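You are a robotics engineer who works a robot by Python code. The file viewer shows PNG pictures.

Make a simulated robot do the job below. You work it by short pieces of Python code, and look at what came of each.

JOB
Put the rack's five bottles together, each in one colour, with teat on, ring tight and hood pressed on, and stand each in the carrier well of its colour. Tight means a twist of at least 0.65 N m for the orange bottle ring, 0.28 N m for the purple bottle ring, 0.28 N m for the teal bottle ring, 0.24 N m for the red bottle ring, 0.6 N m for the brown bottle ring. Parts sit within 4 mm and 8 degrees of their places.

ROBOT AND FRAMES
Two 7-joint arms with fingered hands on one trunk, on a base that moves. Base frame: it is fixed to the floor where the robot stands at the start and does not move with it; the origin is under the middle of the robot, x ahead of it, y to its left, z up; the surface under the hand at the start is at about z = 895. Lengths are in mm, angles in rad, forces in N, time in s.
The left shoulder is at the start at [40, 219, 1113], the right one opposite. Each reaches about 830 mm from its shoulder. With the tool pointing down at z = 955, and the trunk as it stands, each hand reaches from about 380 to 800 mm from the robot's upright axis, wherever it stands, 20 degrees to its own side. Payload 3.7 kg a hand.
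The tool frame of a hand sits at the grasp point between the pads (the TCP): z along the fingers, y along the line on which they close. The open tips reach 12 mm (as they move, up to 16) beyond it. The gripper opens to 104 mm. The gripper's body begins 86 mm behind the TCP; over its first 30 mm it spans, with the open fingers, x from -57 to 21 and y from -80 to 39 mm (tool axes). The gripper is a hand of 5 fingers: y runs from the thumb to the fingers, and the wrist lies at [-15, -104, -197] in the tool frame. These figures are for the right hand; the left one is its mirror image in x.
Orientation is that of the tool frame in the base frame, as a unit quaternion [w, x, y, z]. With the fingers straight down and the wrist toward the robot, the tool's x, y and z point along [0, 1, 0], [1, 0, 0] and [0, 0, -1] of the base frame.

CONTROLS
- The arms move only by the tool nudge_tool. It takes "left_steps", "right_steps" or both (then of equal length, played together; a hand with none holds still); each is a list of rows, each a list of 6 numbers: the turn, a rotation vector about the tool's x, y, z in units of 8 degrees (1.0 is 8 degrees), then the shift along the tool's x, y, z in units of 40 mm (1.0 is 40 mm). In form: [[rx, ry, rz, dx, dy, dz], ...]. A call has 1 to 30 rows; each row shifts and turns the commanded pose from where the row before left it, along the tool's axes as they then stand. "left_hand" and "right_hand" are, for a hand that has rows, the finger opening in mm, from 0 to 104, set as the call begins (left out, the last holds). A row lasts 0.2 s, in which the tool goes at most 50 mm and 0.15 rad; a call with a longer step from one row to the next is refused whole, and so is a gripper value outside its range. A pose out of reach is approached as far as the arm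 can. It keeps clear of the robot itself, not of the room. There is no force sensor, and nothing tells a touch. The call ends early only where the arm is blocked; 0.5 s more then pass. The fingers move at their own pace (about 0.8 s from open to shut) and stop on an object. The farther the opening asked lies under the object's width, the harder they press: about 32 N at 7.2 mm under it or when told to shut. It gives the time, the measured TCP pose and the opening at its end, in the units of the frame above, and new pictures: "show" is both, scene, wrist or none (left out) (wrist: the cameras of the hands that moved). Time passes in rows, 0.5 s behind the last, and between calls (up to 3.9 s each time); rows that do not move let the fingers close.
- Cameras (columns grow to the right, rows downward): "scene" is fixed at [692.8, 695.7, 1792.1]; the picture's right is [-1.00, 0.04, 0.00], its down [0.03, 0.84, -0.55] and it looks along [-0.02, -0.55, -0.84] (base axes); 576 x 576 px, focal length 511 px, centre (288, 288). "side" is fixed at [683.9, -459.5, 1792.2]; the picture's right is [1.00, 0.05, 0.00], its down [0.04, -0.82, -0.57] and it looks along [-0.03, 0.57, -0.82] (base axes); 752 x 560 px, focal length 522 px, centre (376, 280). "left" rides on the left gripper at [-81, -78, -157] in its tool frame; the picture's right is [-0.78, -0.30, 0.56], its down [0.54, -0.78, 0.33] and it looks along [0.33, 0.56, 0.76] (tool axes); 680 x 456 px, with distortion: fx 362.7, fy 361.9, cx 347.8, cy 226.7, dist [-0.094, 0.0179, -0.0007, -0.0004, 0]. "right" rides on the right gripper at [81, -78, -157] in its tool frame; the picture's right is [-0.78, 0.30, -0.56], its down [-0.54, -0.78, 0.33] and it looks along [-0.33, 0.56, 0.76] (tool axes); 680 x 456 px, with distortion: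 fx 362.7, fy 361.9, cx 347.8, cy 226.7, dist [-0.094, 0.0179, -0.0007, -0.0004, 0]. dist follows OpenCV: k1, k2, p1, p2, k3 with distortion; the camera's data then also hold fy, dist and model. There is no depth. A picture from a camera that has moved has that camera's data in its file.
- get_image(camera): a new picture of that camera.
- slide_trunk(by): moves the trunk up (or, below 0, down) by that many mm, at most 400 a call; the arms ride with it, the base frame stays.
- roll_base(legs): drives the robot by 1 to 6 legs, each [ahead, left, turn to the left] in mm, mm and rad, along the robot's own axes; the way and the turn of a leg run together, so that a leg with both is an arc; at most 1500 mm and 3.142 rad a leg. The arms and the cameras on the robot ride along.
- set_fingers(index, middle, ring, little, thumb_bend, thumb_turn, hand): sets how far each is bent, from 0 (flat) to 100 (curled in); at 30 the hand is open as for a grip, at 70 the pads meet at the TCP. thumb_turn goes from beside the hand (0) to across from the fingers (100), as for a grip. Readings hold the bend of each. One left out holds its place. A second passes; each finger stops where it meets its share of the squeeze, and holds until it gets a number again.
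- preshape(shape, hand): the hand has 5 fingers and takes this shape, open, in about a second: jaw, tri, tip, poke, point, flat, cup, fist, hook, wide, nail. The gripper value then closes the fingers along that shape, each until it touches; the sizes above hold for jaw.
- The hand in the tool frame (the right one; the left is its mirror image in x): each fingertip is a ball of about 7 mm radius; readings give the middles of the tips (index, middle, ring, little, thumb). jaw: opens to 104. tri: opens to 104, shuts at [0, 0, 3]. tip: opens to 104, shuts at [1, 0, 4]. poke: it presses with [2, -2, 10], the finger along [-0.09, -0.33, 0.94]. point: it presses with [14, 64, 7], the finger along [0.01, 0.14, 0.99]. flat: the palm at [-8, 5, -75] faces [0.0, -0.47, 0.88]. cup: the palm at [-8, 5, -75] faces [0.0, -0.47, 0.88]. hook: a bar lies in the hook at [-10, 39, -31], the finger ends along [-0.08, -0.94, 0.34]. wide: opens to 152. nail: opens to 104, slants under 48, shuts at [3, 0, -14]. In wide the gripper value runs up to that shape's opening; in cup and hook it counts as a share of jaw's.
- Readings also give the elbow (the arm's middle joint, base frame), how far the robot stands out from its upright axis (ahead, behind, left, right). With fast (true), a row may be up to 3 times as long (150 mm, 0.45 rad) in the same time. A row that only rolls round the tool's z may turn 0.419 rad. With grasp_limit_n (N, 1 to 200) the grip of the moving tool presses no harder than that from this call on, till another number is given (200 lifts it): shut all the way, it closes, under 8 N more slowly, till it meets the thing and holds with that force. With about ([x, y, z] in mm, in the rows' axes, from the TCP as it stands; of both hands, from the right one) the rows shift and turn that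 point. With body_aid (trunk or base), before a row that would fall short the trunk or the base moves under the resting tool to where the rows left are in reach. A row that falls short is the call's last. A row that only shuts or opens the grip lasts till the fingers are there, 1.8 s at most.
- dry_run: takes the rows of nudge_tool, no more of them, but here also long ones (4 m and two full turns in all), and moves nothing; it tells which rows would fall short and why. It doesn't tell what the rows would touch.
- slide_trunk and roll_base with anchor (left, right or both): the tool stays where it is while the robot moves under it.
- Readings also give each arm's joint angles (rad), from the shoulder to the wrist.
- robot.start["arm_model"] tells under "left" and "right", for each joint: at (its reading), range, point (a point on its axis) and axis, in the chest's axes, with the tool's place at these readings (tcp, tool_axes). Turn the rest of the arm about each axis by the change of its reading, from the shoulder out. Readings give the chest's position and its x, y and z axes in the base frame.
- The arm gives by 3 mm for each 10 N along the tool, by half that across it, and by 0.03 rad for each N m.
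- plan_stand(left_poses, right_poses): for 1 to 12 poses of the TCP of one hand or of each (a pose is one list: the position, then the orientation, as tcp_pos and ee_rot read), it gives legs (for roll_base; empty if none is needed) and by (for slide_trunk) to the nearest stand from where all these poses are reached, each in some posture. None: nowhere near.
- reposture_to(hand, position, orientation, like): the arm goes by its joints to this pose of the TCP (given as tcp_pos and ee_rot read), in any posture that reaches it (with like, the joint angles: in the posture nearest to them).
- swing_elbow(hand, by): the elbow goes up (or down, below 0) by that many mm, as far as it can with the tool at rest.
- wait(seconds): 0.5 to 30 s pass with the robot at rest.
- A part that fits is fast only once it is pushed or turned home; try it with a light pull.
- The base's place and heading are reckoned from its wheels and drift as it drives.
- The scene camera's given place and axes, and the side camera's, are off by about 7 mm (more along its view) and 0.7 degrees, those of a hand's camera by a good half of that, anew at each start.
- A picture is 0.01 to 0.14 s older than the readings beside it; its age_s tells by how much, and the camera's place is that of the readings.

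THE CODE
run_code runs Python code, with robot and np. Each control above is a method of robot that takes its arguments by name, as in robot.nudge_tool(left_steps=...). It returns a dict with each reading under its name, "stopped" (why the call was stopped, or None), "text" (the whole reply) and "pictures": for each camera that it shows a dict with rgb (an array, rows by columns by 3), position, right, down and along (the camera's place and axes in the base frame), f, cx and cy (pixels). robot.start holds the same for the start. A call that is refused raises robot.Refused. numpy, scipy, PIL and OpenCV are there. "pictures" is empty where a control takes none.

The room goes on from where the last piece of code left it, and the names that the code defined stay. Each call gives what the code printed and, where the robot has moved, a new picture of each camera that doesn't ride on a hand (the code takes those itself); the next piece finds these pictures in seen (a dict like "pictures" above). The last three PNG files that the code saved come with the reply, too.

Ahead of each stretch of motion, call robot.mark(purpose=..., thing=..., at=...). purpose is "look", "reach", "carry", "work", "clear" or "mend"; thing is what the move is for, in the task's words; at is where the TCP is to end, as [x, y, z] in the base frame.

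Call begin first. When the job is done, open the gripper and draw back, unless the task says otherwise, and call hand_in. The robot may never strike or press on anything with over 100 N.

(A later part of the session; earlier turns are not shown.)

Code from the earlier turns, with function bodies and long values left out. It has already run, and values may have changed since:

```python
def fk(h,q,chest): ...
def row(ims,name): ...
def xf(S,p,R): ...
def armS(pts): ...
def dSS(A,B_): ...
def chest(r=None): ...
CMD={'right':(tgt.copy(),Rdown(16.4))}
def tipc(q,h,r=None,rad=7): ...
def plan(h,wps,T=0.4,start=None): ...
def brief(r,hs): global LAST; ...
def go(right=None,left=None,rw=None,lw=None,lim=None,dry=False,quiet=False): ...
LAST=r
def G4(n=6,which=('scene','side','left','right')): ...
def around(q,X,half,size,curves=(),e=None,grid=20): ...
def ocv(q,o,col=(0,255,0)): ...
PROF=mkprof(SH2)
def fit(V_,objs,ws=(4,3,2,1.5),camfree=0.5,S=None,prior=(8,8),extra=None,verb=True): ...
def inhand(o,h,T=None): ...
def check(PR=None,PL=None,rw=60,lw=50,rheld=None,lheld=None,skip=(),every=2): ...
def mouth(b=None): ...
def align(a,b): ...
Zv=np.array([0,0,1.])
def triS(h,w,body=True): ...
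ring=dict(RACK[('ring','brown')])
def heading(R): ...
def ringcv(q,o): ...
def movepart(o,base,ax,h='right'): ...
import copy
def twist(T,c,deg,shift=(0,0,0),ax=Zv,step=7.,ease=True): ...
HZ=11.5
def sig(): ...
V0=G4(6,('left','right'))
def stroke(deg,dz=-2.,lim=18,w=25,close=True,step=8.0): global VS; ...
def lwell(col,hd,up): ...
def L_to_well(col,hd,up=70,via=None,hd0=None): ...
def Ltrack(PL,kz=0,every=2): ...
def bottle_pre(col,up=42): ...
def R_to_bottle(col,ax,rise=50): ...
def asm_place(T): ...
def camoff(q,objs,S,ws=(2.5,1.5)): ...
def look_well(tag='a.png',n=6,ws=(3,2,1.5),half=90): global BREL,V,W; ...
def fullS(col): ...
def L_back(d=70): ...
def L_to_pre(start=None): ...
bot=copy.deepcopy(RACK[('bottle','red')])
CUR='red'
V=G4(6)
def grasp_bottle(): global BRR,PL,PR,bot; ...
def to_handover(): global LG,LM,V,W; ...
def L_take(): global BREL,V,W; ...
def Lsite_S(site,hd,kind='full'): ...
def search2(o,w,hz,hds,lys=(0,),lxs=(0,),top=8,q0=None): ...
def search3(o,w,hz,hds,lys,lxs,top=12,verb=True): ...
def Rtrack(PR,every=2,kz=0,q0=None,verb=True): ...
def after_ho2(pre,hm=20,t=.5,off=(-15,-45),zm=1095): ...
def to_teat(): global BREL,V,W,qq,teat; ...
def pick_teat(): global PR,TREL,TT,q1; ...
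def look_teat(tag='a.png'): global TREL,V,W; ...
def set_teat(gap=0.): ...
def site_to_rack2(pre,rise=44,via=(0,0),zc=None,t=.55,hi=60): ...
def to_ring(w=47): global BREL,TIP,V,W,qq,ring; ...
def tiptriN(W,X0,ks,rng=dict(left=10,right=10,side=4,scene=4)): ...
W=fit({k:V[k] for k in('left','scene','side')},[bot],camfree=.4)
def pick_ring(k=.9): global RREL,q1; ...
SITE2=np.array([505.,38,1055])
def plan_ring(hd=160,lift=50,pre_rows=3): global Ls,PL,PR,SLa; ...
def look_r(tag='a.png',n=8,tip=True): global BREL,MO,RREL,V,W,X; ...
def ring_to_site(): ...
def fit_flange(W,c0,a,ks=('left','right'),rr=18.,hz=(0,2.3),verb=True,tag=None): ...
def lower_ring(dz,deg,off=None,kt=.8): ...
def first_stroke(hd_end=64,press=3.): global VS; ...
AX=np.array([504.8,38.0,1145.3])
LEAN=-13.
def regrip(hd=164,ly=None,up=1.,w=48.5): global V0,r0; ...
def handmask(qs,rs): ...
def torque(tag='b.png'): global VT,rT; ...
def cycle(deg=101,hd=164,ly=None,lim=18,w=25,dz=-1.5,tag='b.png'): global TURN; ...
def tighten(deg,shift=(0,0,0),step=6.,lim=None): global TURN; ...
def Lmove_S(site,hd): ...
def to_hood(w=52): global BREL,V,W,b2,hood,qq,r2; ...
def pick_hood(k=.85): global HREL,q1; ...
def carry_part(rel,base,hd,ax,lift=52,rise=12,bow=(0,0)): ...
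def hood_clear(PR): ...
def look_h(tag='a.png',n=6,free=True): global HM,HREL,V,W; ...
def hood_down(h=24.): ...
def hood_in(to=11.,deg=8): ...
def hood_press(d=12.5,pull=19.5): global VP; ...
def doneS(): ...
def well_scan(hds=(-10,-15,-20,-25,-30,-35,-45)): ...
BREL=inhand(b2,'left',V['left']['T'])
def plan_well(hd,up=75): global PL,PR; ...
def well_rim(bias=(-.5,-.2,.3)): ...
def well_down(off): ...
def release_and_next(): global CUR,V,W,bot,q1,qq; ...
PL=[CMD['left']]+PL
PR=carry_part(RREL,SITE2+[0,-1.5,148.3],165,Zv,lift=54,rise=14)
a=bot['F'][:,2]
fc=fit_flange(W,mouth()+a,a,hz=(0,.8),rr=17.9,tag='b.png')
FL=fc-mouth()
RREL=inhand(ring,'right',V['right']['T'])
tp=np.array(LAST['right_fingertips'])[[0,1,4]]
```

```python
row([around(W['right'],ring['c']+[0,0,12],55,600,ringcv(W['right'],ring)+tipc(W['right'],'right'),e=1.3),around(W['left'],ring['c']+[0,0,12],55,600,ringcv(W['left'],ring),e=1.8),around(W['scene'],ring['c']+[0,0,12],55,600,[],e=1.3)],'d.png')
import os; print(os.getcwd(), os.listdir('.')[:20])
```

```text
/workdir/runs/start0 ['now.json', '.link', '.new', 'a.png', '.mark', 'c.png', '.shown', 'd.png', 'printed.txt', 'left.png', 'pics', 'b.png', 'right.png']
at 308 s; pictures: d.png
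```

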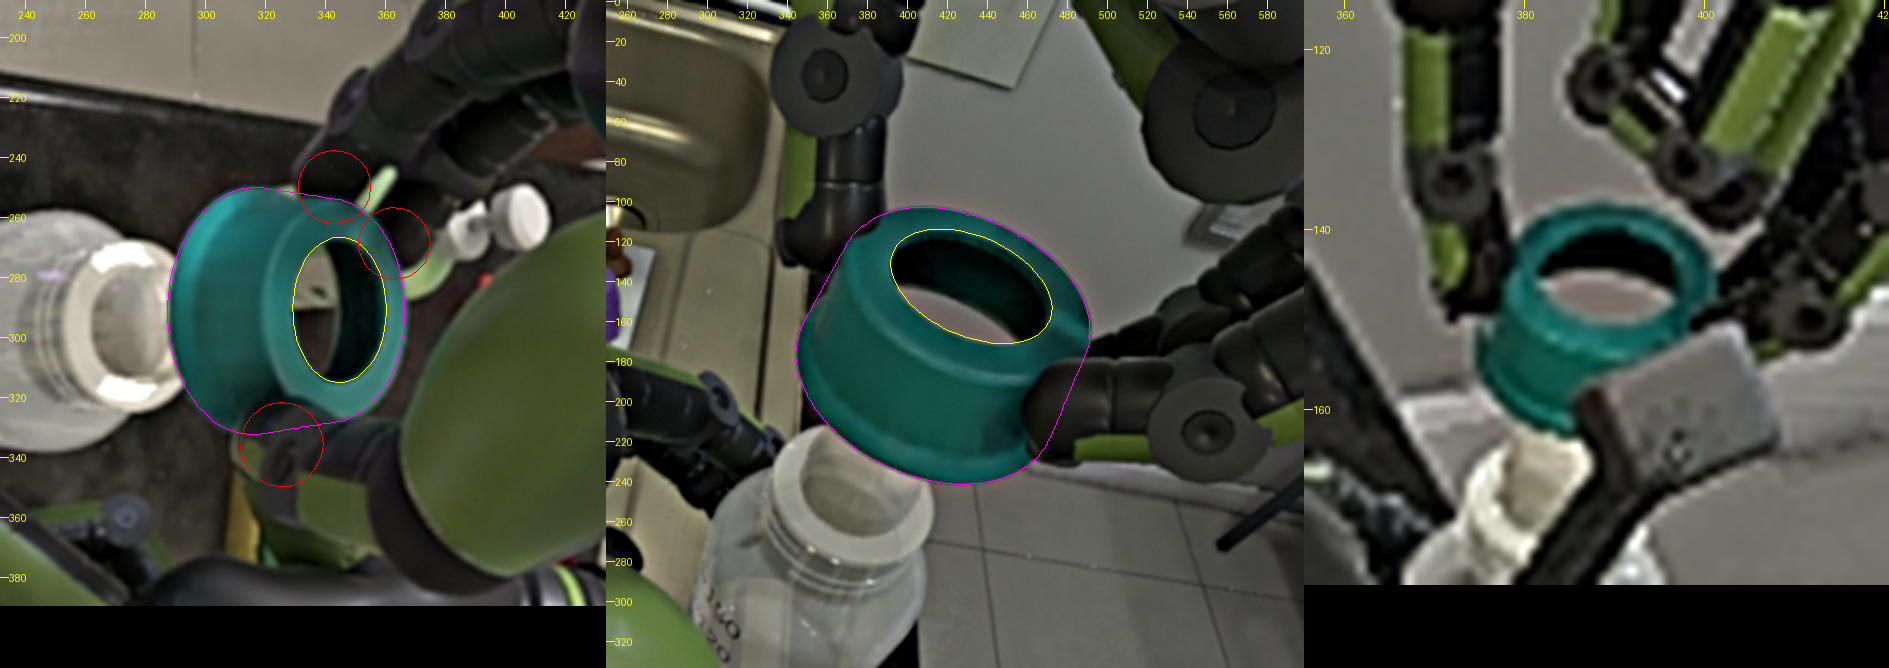

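```python
T=movepart(ring,mouth()+FL*[.7,.7,0]+a*7.5,a)
robot.mark(purpose='carry',thing=CUR+' bottle ring',at=T[0].tolist())
go(right=plan('right',[(T[0]+a*22,T[1],40),(T[0],T[1],40)])); brief(LAST,['left']); look_r()
```

```text
t309.4 R tcp [507.1, 38.0, 1184.5] err [ 0.9  2.7 -2.5] mrad [ 1. -6. -3.] w 32.3 q [ 1.83  0.17 -1.44  1.4   2.41 -1.43 -1.6 ] el [ 512. -317. 1308.] z1227.8 
t309.4 L tcp [509.2, 40.0, 1108.7] err [1.2 0.3 2.2] mrad [ 1.  4. -3.] w 41.7 q [ 1.34  0.92 -1.26  1.74  2.36 -1.23 -0.04] el [ 338.  385. 1188.] z1227.8 
mouth [ 507.5   37.8 1158.8] ax [ 0.01 -0.02  1.  ] | ring [ 506.7   36.9 1166.1] ax [ 0.01 -0.02  1.  ] | ring-mouth [-0.8 -0.7  7.3] in hand [ 6.9 -0.2 16.4]
  tip right [354.6 292.1] [-0.3 -0.5  0. ]  tip left [400.4 194.6] [-0.5  1.2  0. ]
at 309 s; pictures: scene, side, a.png
```

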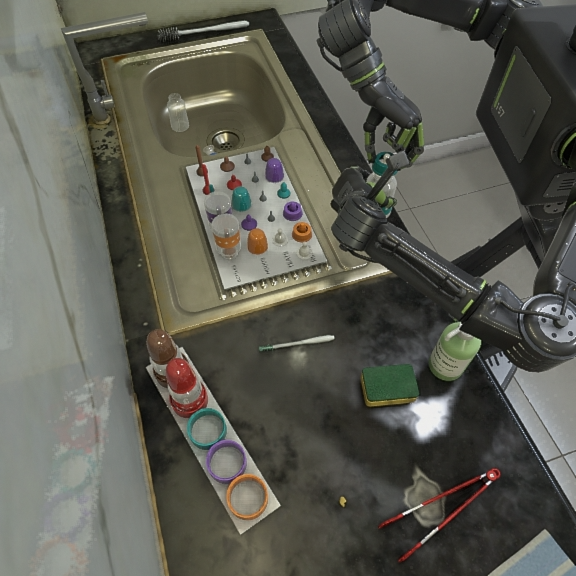

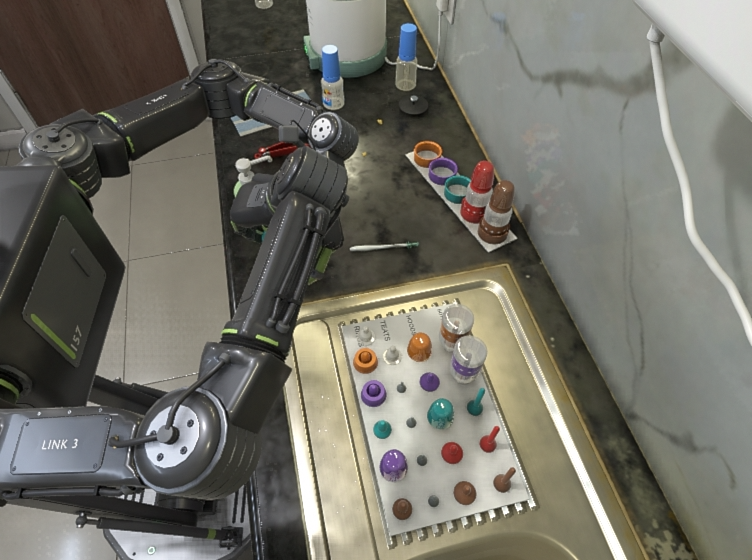

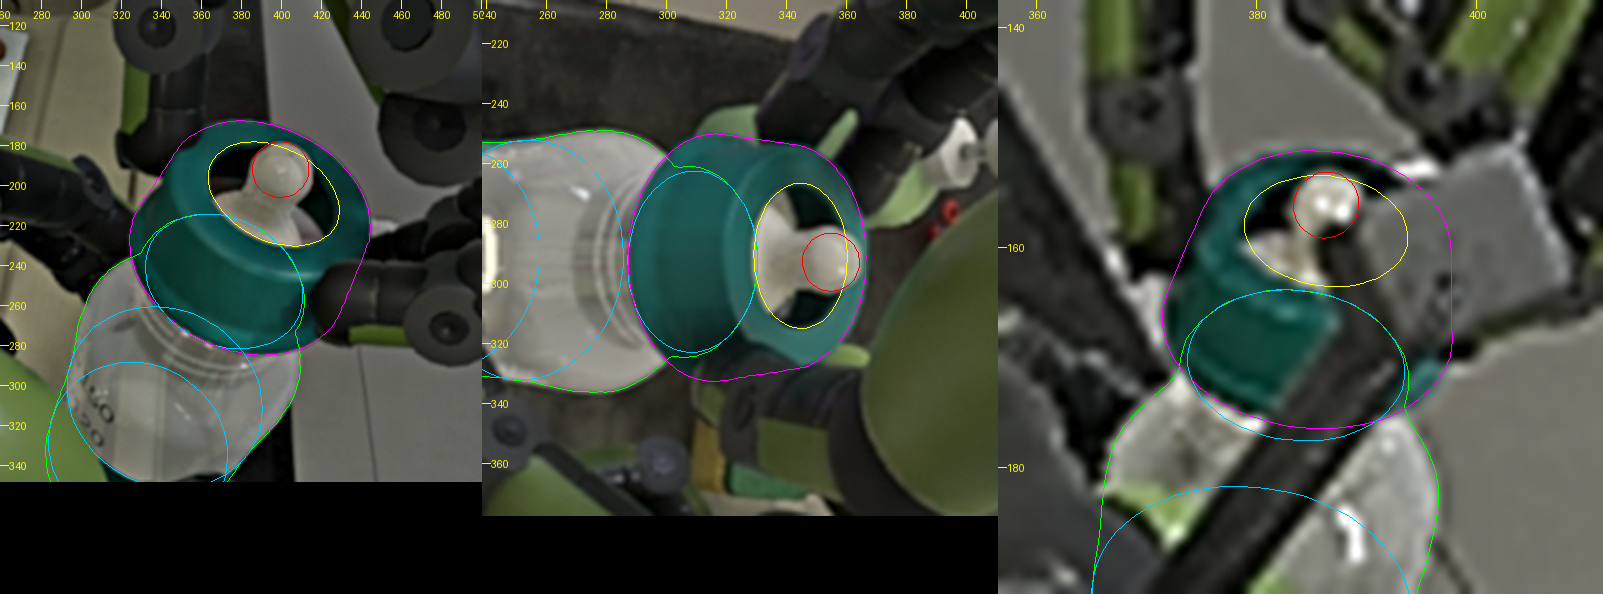

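```python
RREL=inhand(ring,'right',V['right']['T']); lower_ring(8.5,8)
```

```text
t310.7 R tcp [508.9, 39.4, 1176.1] err [ 1.8  2.8 -2.4] mrad [-3.  1. -2.] w 32.3 q [ 1.84  0.21 -1.48  1.48  2.4  -1.31 -1.48] el [ 514. -329. 1315.] z1227.8 
t310.7 L tcp [508.4, 39.3, 1107.3] err [ 0.4 -0.4  0.8] mrad [ 2.  4. -1.] w 41.7 q [ 1.34  0.92 -1.26  1.74  2.36 -1.23 -0.04] el [ 338.  385. 1188.] z1227.8 
mouth [ 506.4   37.2 1158. ] ax [ 0.01 -0.02  1.  ] | ring [ 506.9   38.1 1157.8] ax [0.03 0.03 1.  ] | ring-mouth [ 0.5  0.9 -0.2] in hand [ 8.   0.  16.8]
  tip right [363.2 287.7] [-0.  -0.9  0. ]  tip left [400.2 195.7] [0.1 2.1 0. ]
at 311 s; pictures: scene, side, a.png
```

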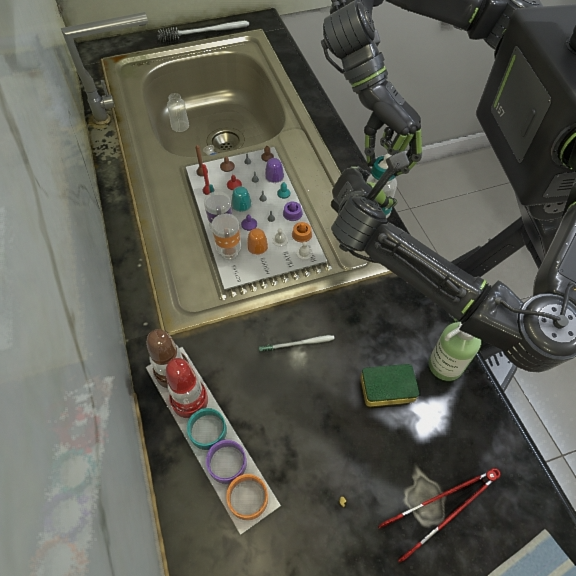

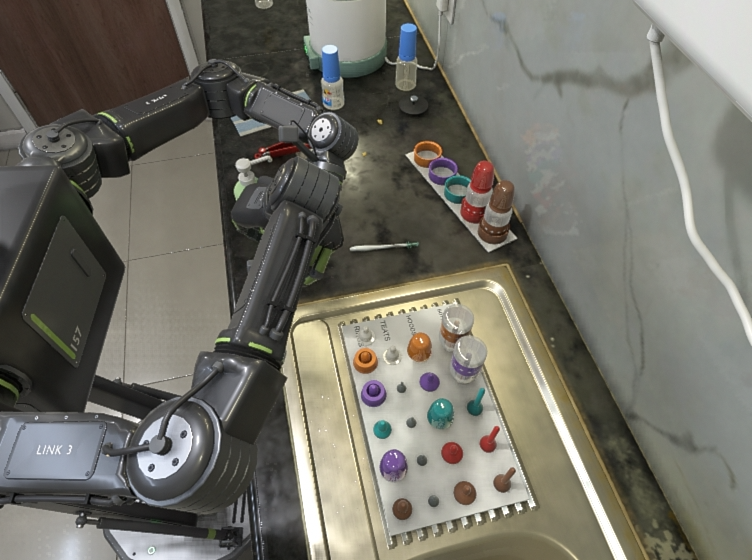

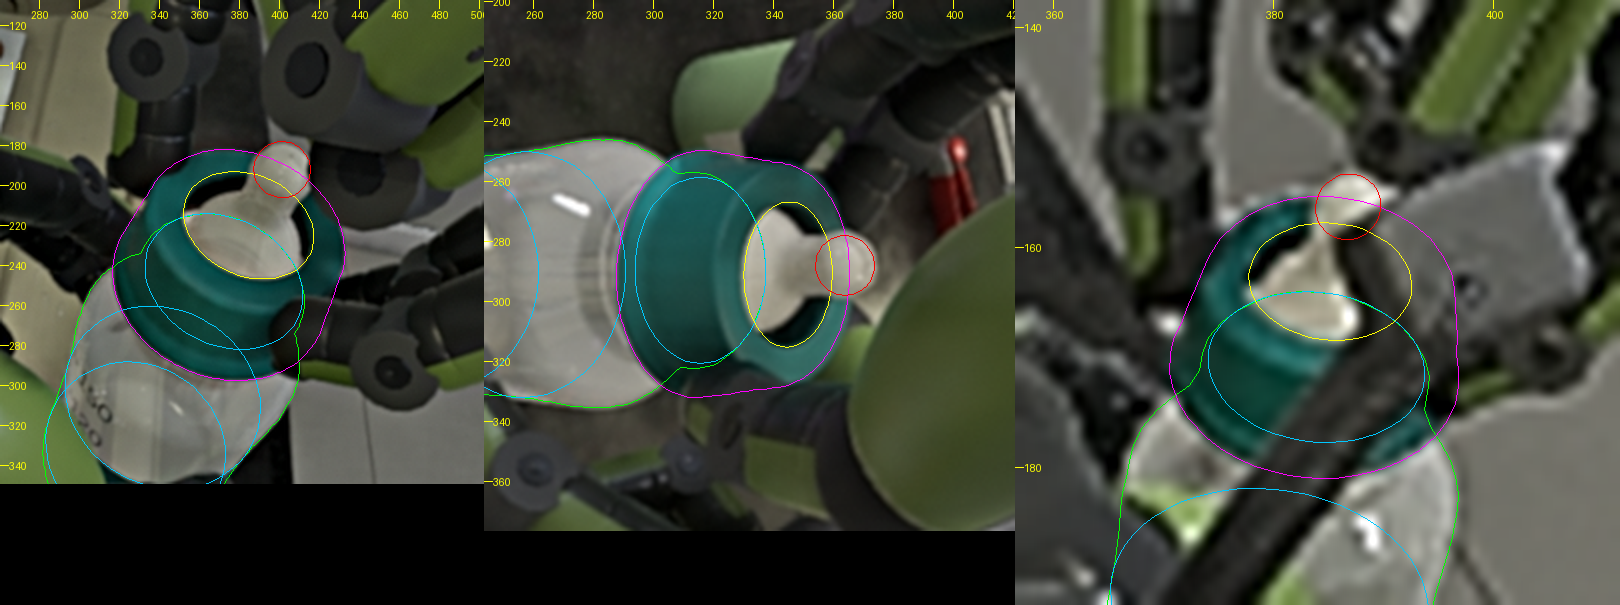

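```python
T0=CMD['right']; c=T0[0]+T0[1]@inhand(ring,'right',V['right']['T'])[0]
PR=twist(T0,c,-6,(-.8,-1.9,-.5),ax=a,step=2.)
robot.mark(purpose='work',thing=CUR+' bottle ring',at=PR[-1][0].tolist())
go(right=PR); brief(LAST,['left']); look_r()
```

```text
t312.0 R tcp [506.4, 37.4, 1174.9] err [-0.2  2.8 -3.1] mrad [ 1.  2. -4.] w 32.2 q [ 1.86  0.25 -1.49  1.54  2.37 -1.22 -1.37] el [ 510. -341. 1315.] z1227.8 
t312.0 L tcp [508.7, 39.2, 1107.7] err [ 0.7 -0.5  1.2] mrad [ 2.  4. -1.] w 42.2 q [ 1.34  0.92 -1.26  1.74  2.36 -1.23 -0.03] el [ 338.  385. 1188.] z1227.8 
mouth [ 506.2   36.6 1158.3] ax [ 0.01 -0.03  1.  ] | ring [ 506.3   36.2 1155.9] ax [ 0.02 -0.    1.  ] | ring-mouth [ 0.1 -0.5 -2.4] in hand [ 7.5 -0.6 16.9]
  tip right [374.9 287.3] [-1.2  5.1  0. ]  tip left [400.1 194. ] [0.2 2.2 0. ]
at 312 s; pictures: scene, side, a.png
```

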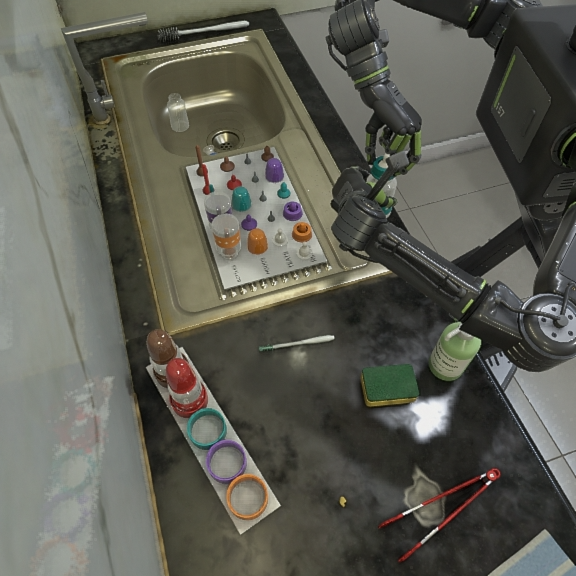

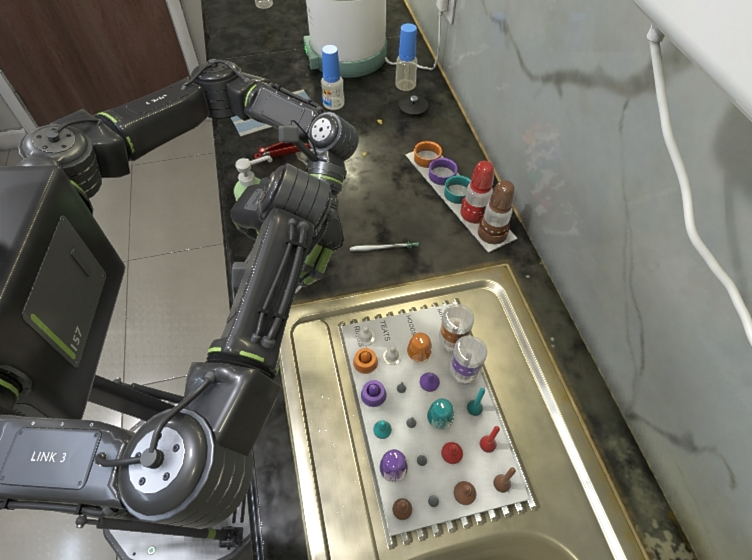

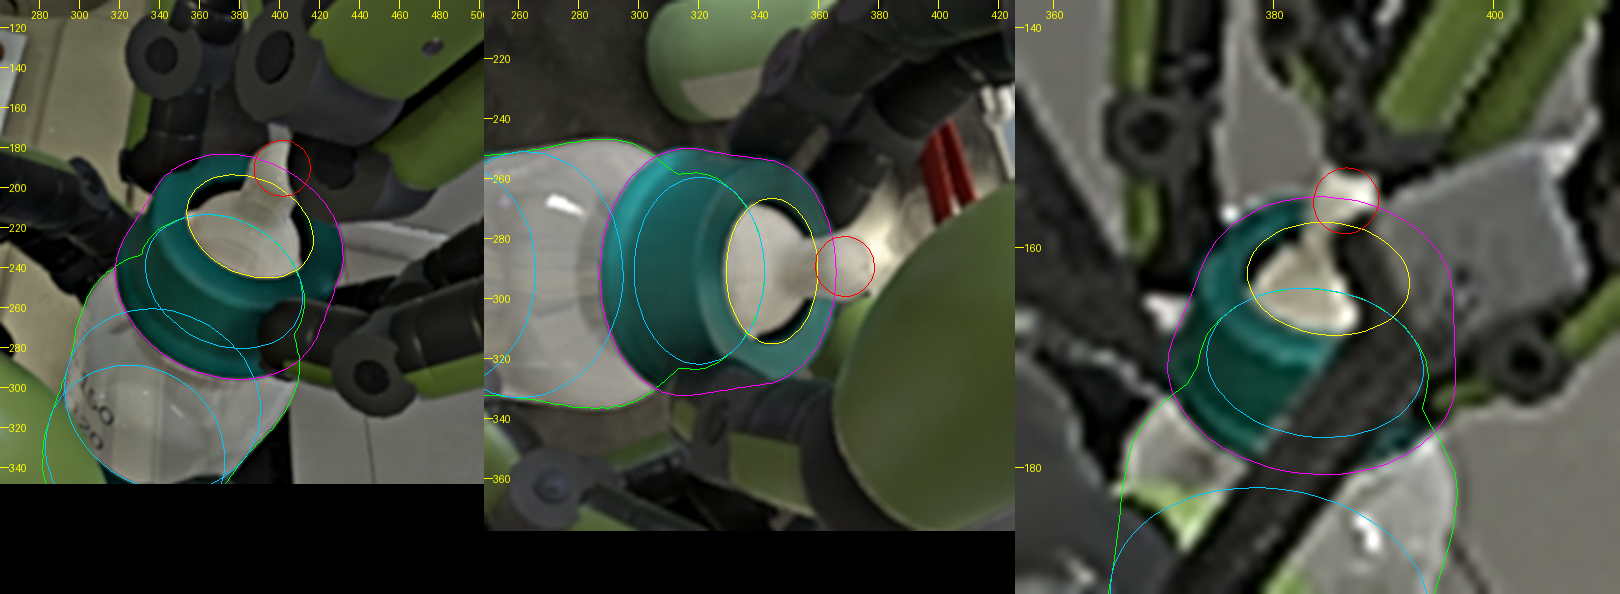

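```python
SLa=np.vstack([xf(triS('left',54),*CMD['left']),armS(fk('left',np.array(LAST['left_joint angles']),chest())[2])[-9:]])
def first_stroke2(hd_end=64,press=3.,off=(0,0,0),kt=.5):
    global VS
    a=bot['F'][:,2]; ar=ring['F'][:,2]; h=(ring['c']-mouth())@a; d=h+10.3; rel=inhand(ring,'right',V['right']['T'])
    p,R=movepart(ring,ring['c']+np.array(off),ar+(a-ar)*kt); T1=(p-a*(d+press*.6),R); c=T1[0]+R@rel[0]
    deg=heading(R)-hd_end; PR=plan('right',[(T1[0],R,22)],T=.2); TW=twist(T1,c,-deg,(0,0,0),step=8.); n=len(TW)
    PR+=[(p_-a*(press*.4*min(1,(i+1)/3)+deg/360*3.5*(i+1)/n),R_) for i,(p_,R_) in enumerate(TW)]
    cl=[round(dSS(xf(triS('right',42),*T),SLa)) for T in PR]; r_=Rtrack(PR,verb=False); print('turn',round(deg),'clear',cl,r_[:3])
    assert min(cl)>=2 and r_[2]<.5
    robot.mark(purpose='work',thing=CUR+' bottle ring',at=PR[-1][0].tolist()); VS=V
    go(right=PR); brief(LAST,['left']); look_r(); return deg
RREL=inhand(ring,'right',V['right']['T'])
TURN=first_stroke2(66,off=(.2,.6,0))
print(AX)
```

```text
turn 85 clear [17, 15, 13, 12, 13, 14, 17, 20, 22, 20, 18, 16, 14, 12, 11, 9] (np.float64(0.23938351143412676), np.float64(0.26785663167755835), np.float64(1.4420760916256942e-07))
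t315.8 R tcp [508.8, 36.7, 1163.8] err [ 1.   2.8 -2.4] mrad [-2.  2. -7.] w 32.2 q [ 2.55  0.07 -2.    1.98  1.64 -0.7   0.83] el [ 388. -300. 1488.] z1227.7 
t315.8 L tcp [508.8, 40.1, 1109.2] err [0.8 0.4 2.7] mrad [ 3.  5. -4.] w 42.2 q [ 1.35  0.92 -1.26  1.74  2.36 -1.23 -0.03] el [ 340.  384. 1188.] z1227.7 
mouth [ 506.5   36.3 1157.5] ax [-0.01 -0.04  1.  ] | ring [ 507.    36.7 1146.4] ax [-0.04 -0.03  1.  ] | ring-mouth [  0.4   0.  -11.1] in hand [ 7.  -0.9 16.4]
  tip right [377.6 285.4] [-6.4  2.5  0. ]  tip left [397.5 190.7] [1.5 0.3 0. ]
[ 506.     38.5  1142.62]
at 316 s; pictures: scene, side, a.png
```

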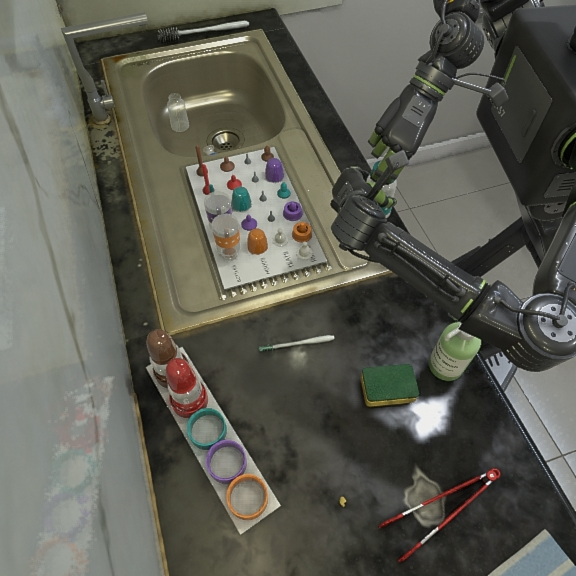

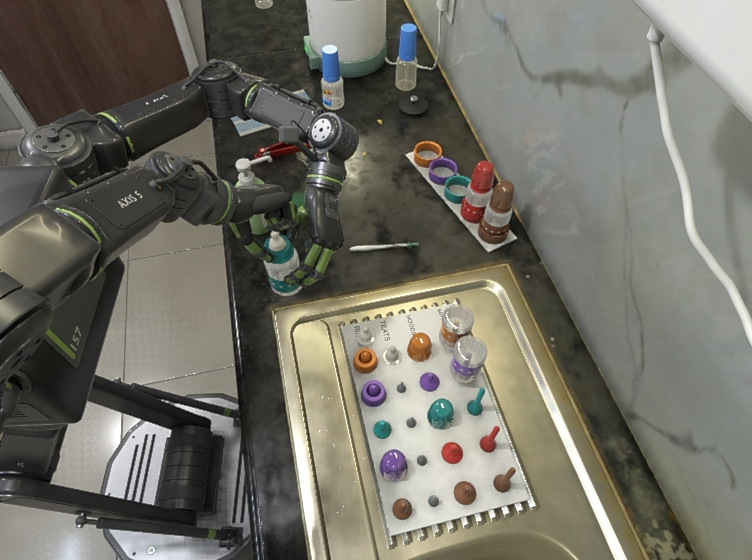

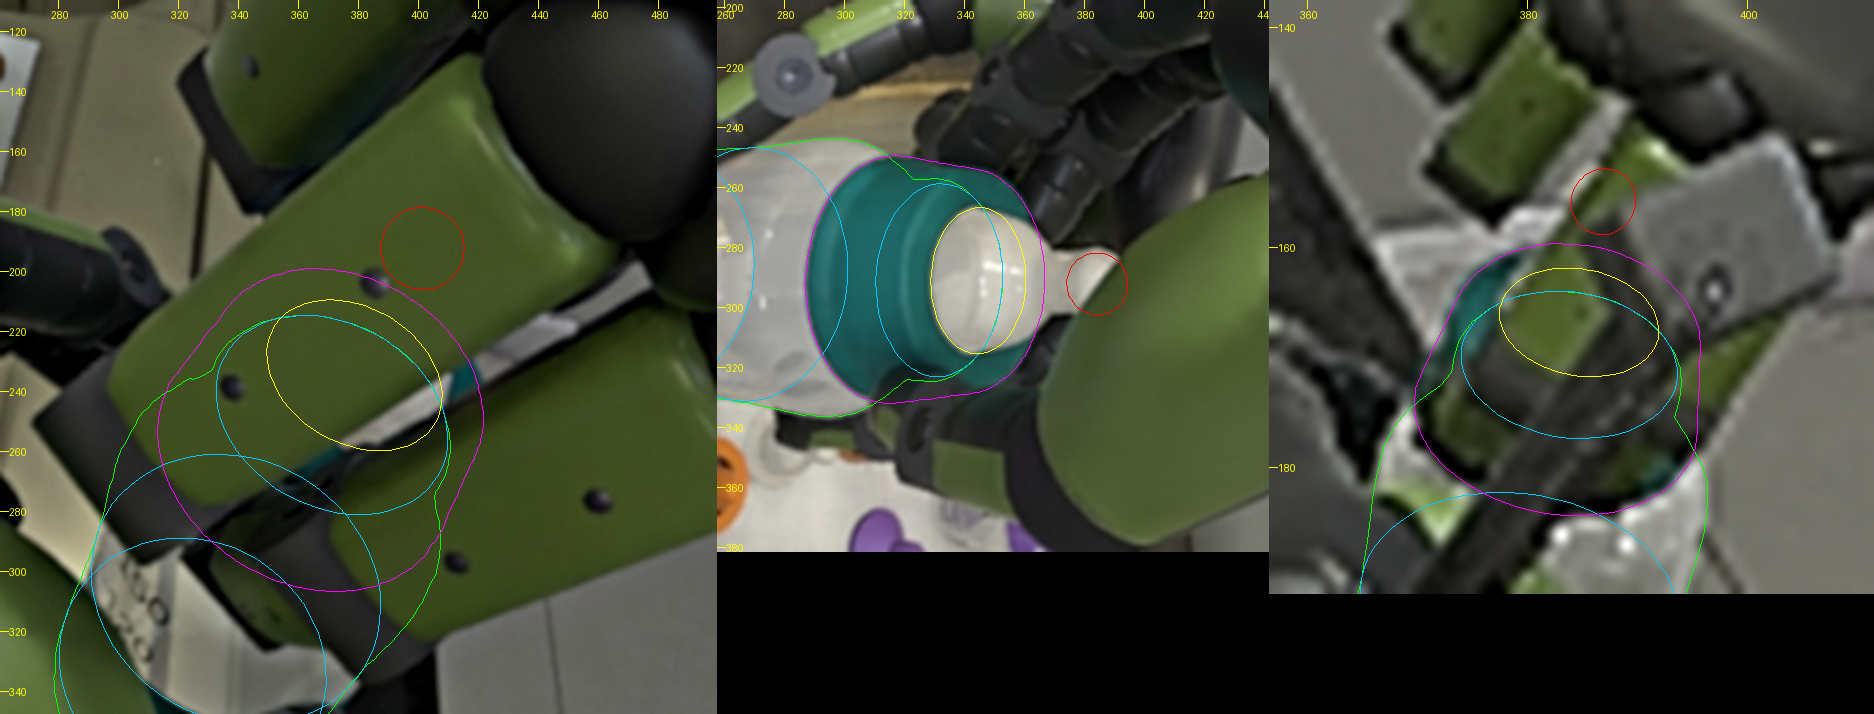

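```python
print(HZ,LEAN); AX=np.array([506.2,35.2,1148.3])
d=regrip(164)
row([around(V0[k],ring['c']+[0,0,8],50,600,ocv(V0[k],bot)+ringcv(V0[k],ring),e=e_) for k,e_ in(('left',1.5),('right',1.))],'a.png'); brief(LAST,['left'])
```

```text
11.5 -13.0
t319.9 R tcp [506.5, 36.8, 1159.5] err [ 0.3  2.1 -3.9] mrad [-1.  0.  2.] w 48.9 q [ 1.78  0.11 -1.43  1.34  2.37 -1.51 -1.53] el [ 520. -298. 1295.] z1227.8 
   free: ring [ 506.7   38.5 1147. ] ax [ 0.   -0.01  1.  ] ring-mouth [ -0.    0.  -11.6] in hand [-0.8 -0.2  1.7]
t319.9 L tcp [508.9, 40.6, 1109.5] err [0.9 0.9 3. ] mrad [ 2.  4. -1.] w 41.5 q [ 1.34  0.92 -1.26  1.74  2.36 -1.23 -0.03] el [ 338.  382. 1188.] z1227.8
at 320 s; pictures: scene, side, a.png
```

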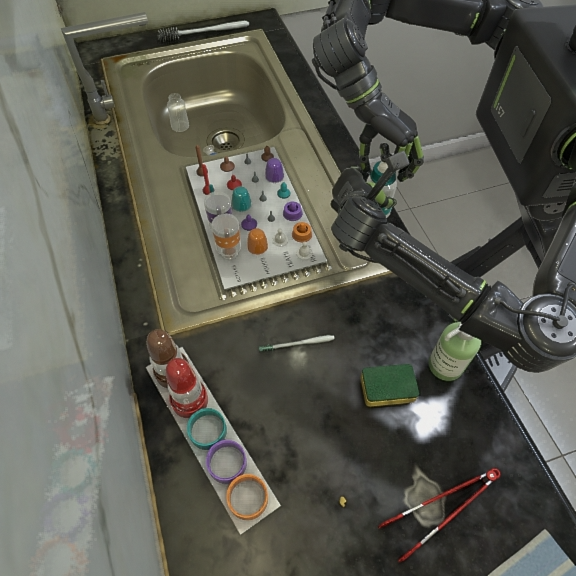

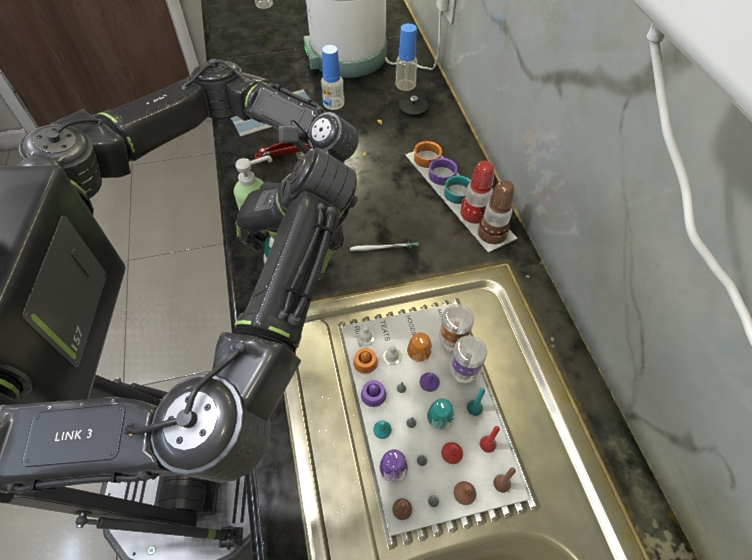

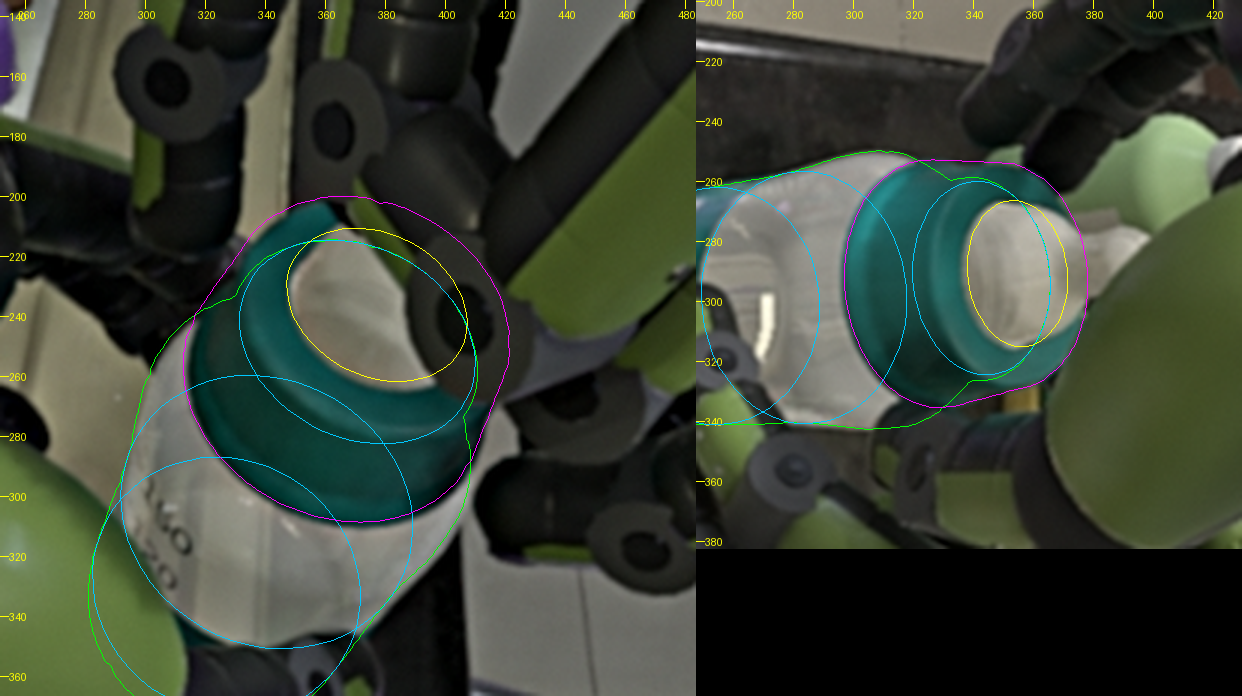

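```python
stroke(101,dz=-1.0); TURN+=101; AX[2]-=101/360*3.5; AX[1]+=.8; print('turned',round(TURN)); torque()
```

```text
t321.0 R tcp [506.6, 36.8, 1159.7] err [ 0.4  2.1 -3.7] mrad [-1.  1. -2.] w 36.4 q [ 1.78  0.11 -1.43  1.34  2.37 -1.51 -1.53] el [ 520. -298. 1295.] z1227.8 
   tips [8.7, 23.1, 4.3] [-8.4, 26.2, 2.6] [0.1, -25.4, 2.4] [57.0, 56.0, 99.0, 100.0, 55.0, 100.0]
t324.3 R tcp [507.4, 39.3, 1160.0] err [ 1.7  4.  -2.4] mrad [-2.  2. -7.] w 34.9 q [ 2.5   0.1  -1.99  1.96  1.71 -0.68  0.83] el [ 401. -308. 1477.] z1228.2 
t324.3 L tcp [510.1, 39.8, 1107.2] err [2.1 0.1 0.7] mrad [ 3.  7. -2.] w 41.9 q [ 1.34  0.92 -1.27  1.74  2.36 -1.23 -0.03] el [ 340.  383. 1186.] z1228.2 
turned 186
left n 231 inl 161 rot mrad [ 2.1  2.4 -0.4] shift [ 0.3 -0.4 -1.2]
   TWIST ~ 0.01 N m; R wrist -7 L wrist -2 thumb x -0.4
at 324 s; pictures: scene, side, b.png
```

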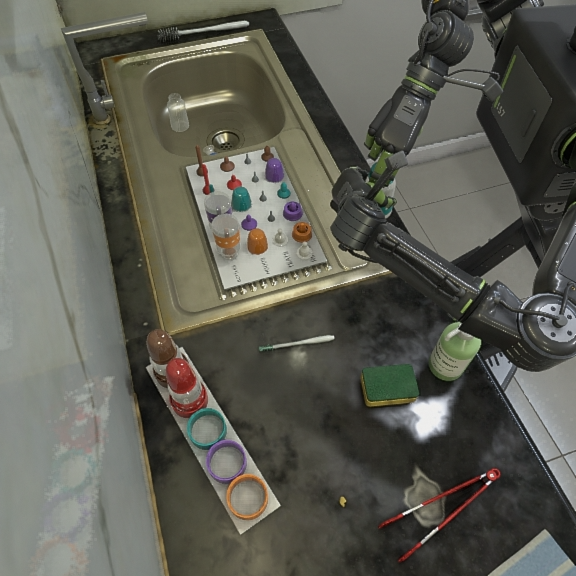

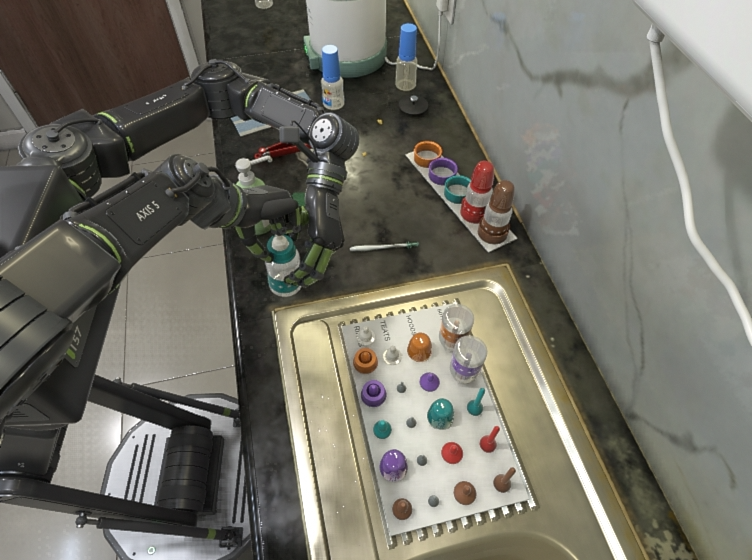

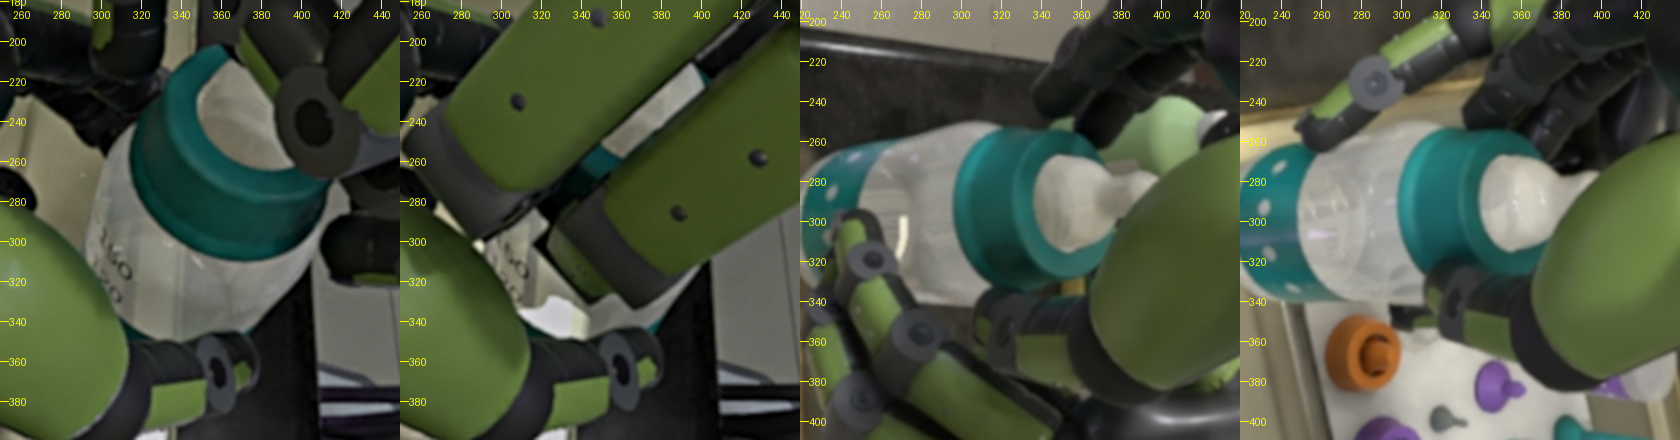

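```python
cycle(dz=-1.0)
```

```text
t328.0 R tcp [505.7, 38.8, 1161.1] err [-0.5  3.3 -1.3] mrad [-3.  4. -3.] w 48.7 q [ 1.77  0.11 -1.43  1.34  2.35 -1.51 -1.52] el [ 516. -294. 1296.] z1231.1 
   free: ring [ 506.8   38.3 1145.4] ax [ 0.03 -0.    1.  ] ring-mouth [ -0.    0.1 -12.9] in hand [ 1.5 -2.4  3.3]
t329.3 R tcp [506.1, 39.1, 1161.5] err [-0.1  3.6 -0.9] mrad [-4.  3. -8.] w 34.4 q [ 1.77  0.11 -1.43  1.34  2.35 -1.51 -1.52] el [ 516. -294. 1296.] z1231.1 
   tips [9.5, 24.3, 4.2] [-8.6, 24.4, 3.4] [1.5, -26.1, 2.7] [57.0, 57.0, 98.0, 99.0, 57.0, 100.0]
t332.5 R tcp [506.1, 39.1, 1159.1] err [ 0.4  3.  -2.3] mrad [-1.  0. -4.] w 32.9 q [ 2.51  0.09 -2.01  1.96  1.72 -0.66  0.83] el [ 400. -306. 1483.] z1228.0 
t332.5 L tcp [507.9, 39.4, 1106.8] err [-0.1 -0.3  0.3] mrad [ 1.  4. -3.] w 41.5 q [ 1.34  0.92 -1.26  1.74  2.36 -1.23 -0.04] el [ 339.  382. 1187.] z1228.0 
   turned 287
left n 223 inl 156 rot mrad [-0.7  0.1 -1.5] shift [-0.2  0.2 -0.5]
   TWIST ~ 0.05 N m; R wrist -4 L wrist -3 thumb x 1.5
at 332 s; pictures: scene, side, b.png
```

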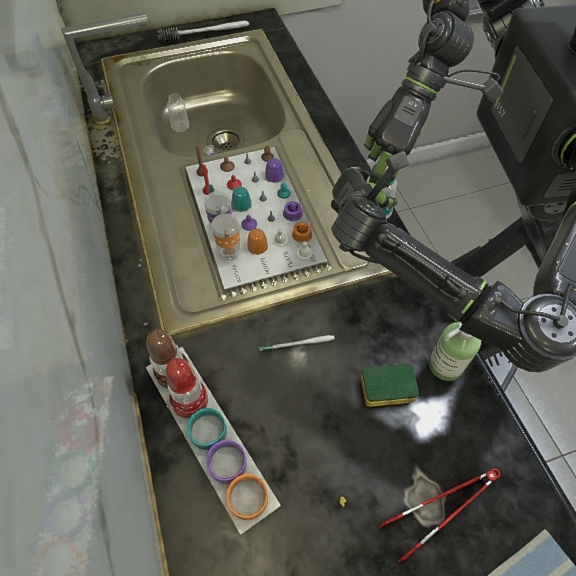

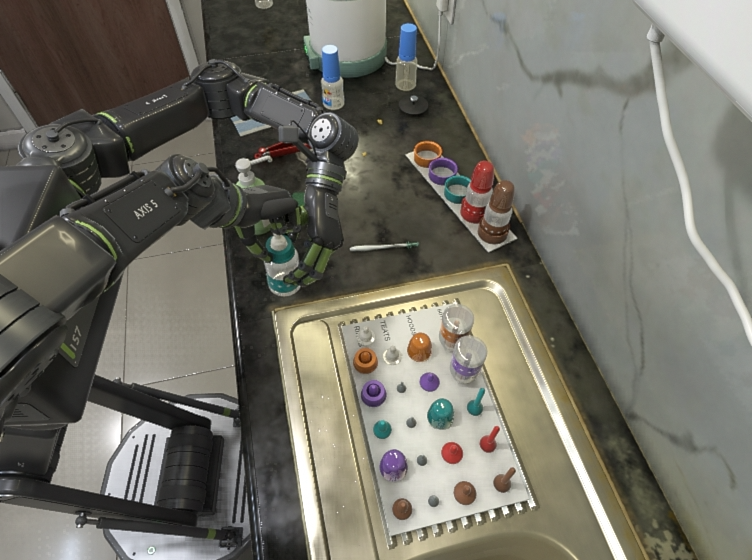

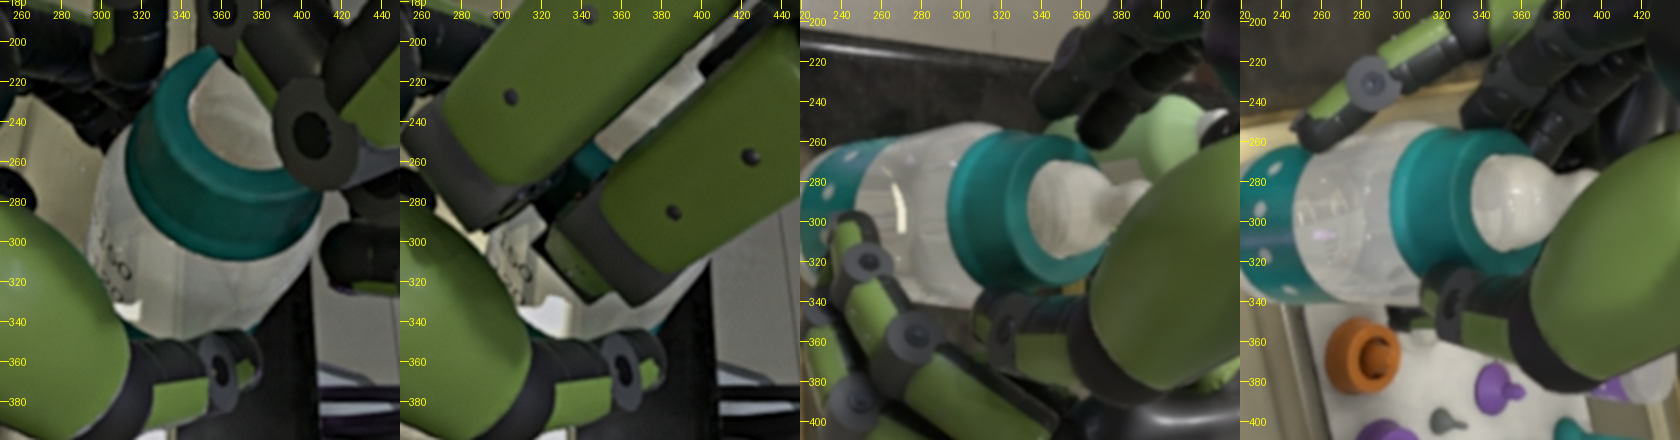

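```python
AX[2]-=.8; AX[0]+=.5
d=regrip(164)
if d[2]>-14.2:
    stroke(101,dz=-1.0); TURN+=101; AX[2]-=101/360*3.5; print('turned',round(TURN)); torque()
```

```text
t336.0 R tcp [506.7, 39.8, 1159.1] err [ 0.   4.3 -1.5] mrad [ 4.  2. -2.] w 49.2 q [ 1.76  0.11 -1.43  1.34  2.35 -1.51 -1.53] el [ 519. -294. 1294.] z1230.3 
   free: ring [ 507.3   39.  1145. ] ax [0.06 0.01 1.  ] ring-mouth [  0.1   0.3 -14.4] in hand [ 1.6 -2.4  2.6]
at 336 s; pictures: scene, side
```

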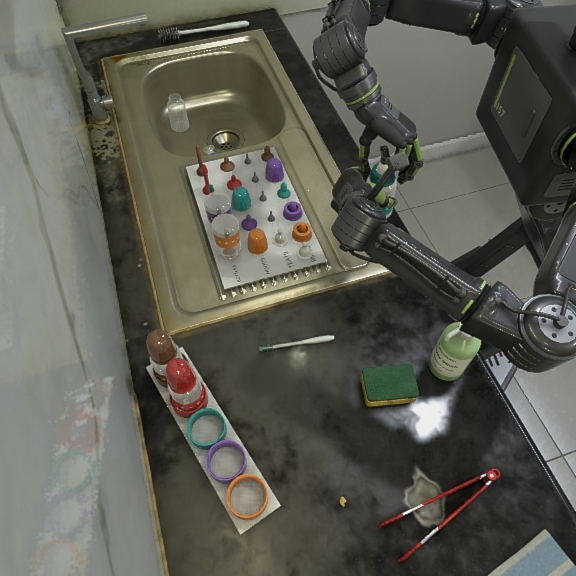

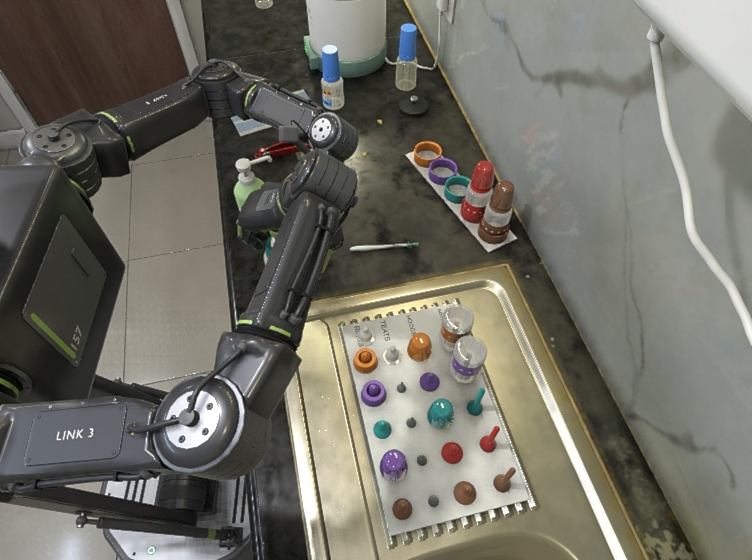

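```python
V=G4(8); bb=copy.deepcopy(bot); rr=copy.deepcopy(ring); Wc=fit(V,[rr,bb],ws=(3,2,1.5),camfree=.4); print(align(Zv,bb['F'][:,2]).T@(rr['c']-mouth(bb)), inhand(bb,'left',V['left']['T'])[0].round(1),inhand(bb,'left',V['left']['T'])[1][:,2].round(3),'was',BREL[0].round(1),BREL[1][:,2].round(3)); print(LAST['left_fingertips'])
row([around(Wc[k],rr['c']+[0,0,-20],75,600,ocv(Wc[k],bb)+ringcv(Wc[k],rr),e=e_) for k,e_ in(('left',1.5),('right',1.),('scene',1.))],'d.png')
```

```text
ring teal c [ 507.4   39.  1145. ] axis [0.04 0.04 1.  ] moved [ 0.  -0.   0.  -0.3 -0.3] sd [0.3 0.3 0.3 0.9 0.7] n {'scene': 21, 'side': 0, 'left': 102, 'right': 109}
bottle teal c [ 502.2   37.4 1058.4] axis [0.06 0.01 1.  ] moved [ 0.  -0.   0.1 -0.  -0. ] sd [0.3 0.3 0.4 0.2 0.2] n {'scene': 14, 'side': 0, 'left': 74, 'right': 185}
  cost/n 0.08 cam off {'scene': [0.7, 0.2], 'side': [-0.0, 0.0], 'left': [-0.3, -0.4], 'right': [-0.9, -0.1]}
[  0.14   0.28 -14.51] [33.6 -1.2 35.5] [-0.73 -0.   -0.68] was [37.2  0.8 35.8] [-0.77 -0.02 -0.64]
[[-8.9, 29.5, 3.7], [9.0, 30.9, 3.3], [24.9, -3.6, -65.0], [37.5, -5.7, -70.9], [-1.3, -31.9, 3.2]]
at 336 s; pictures: d.png
```

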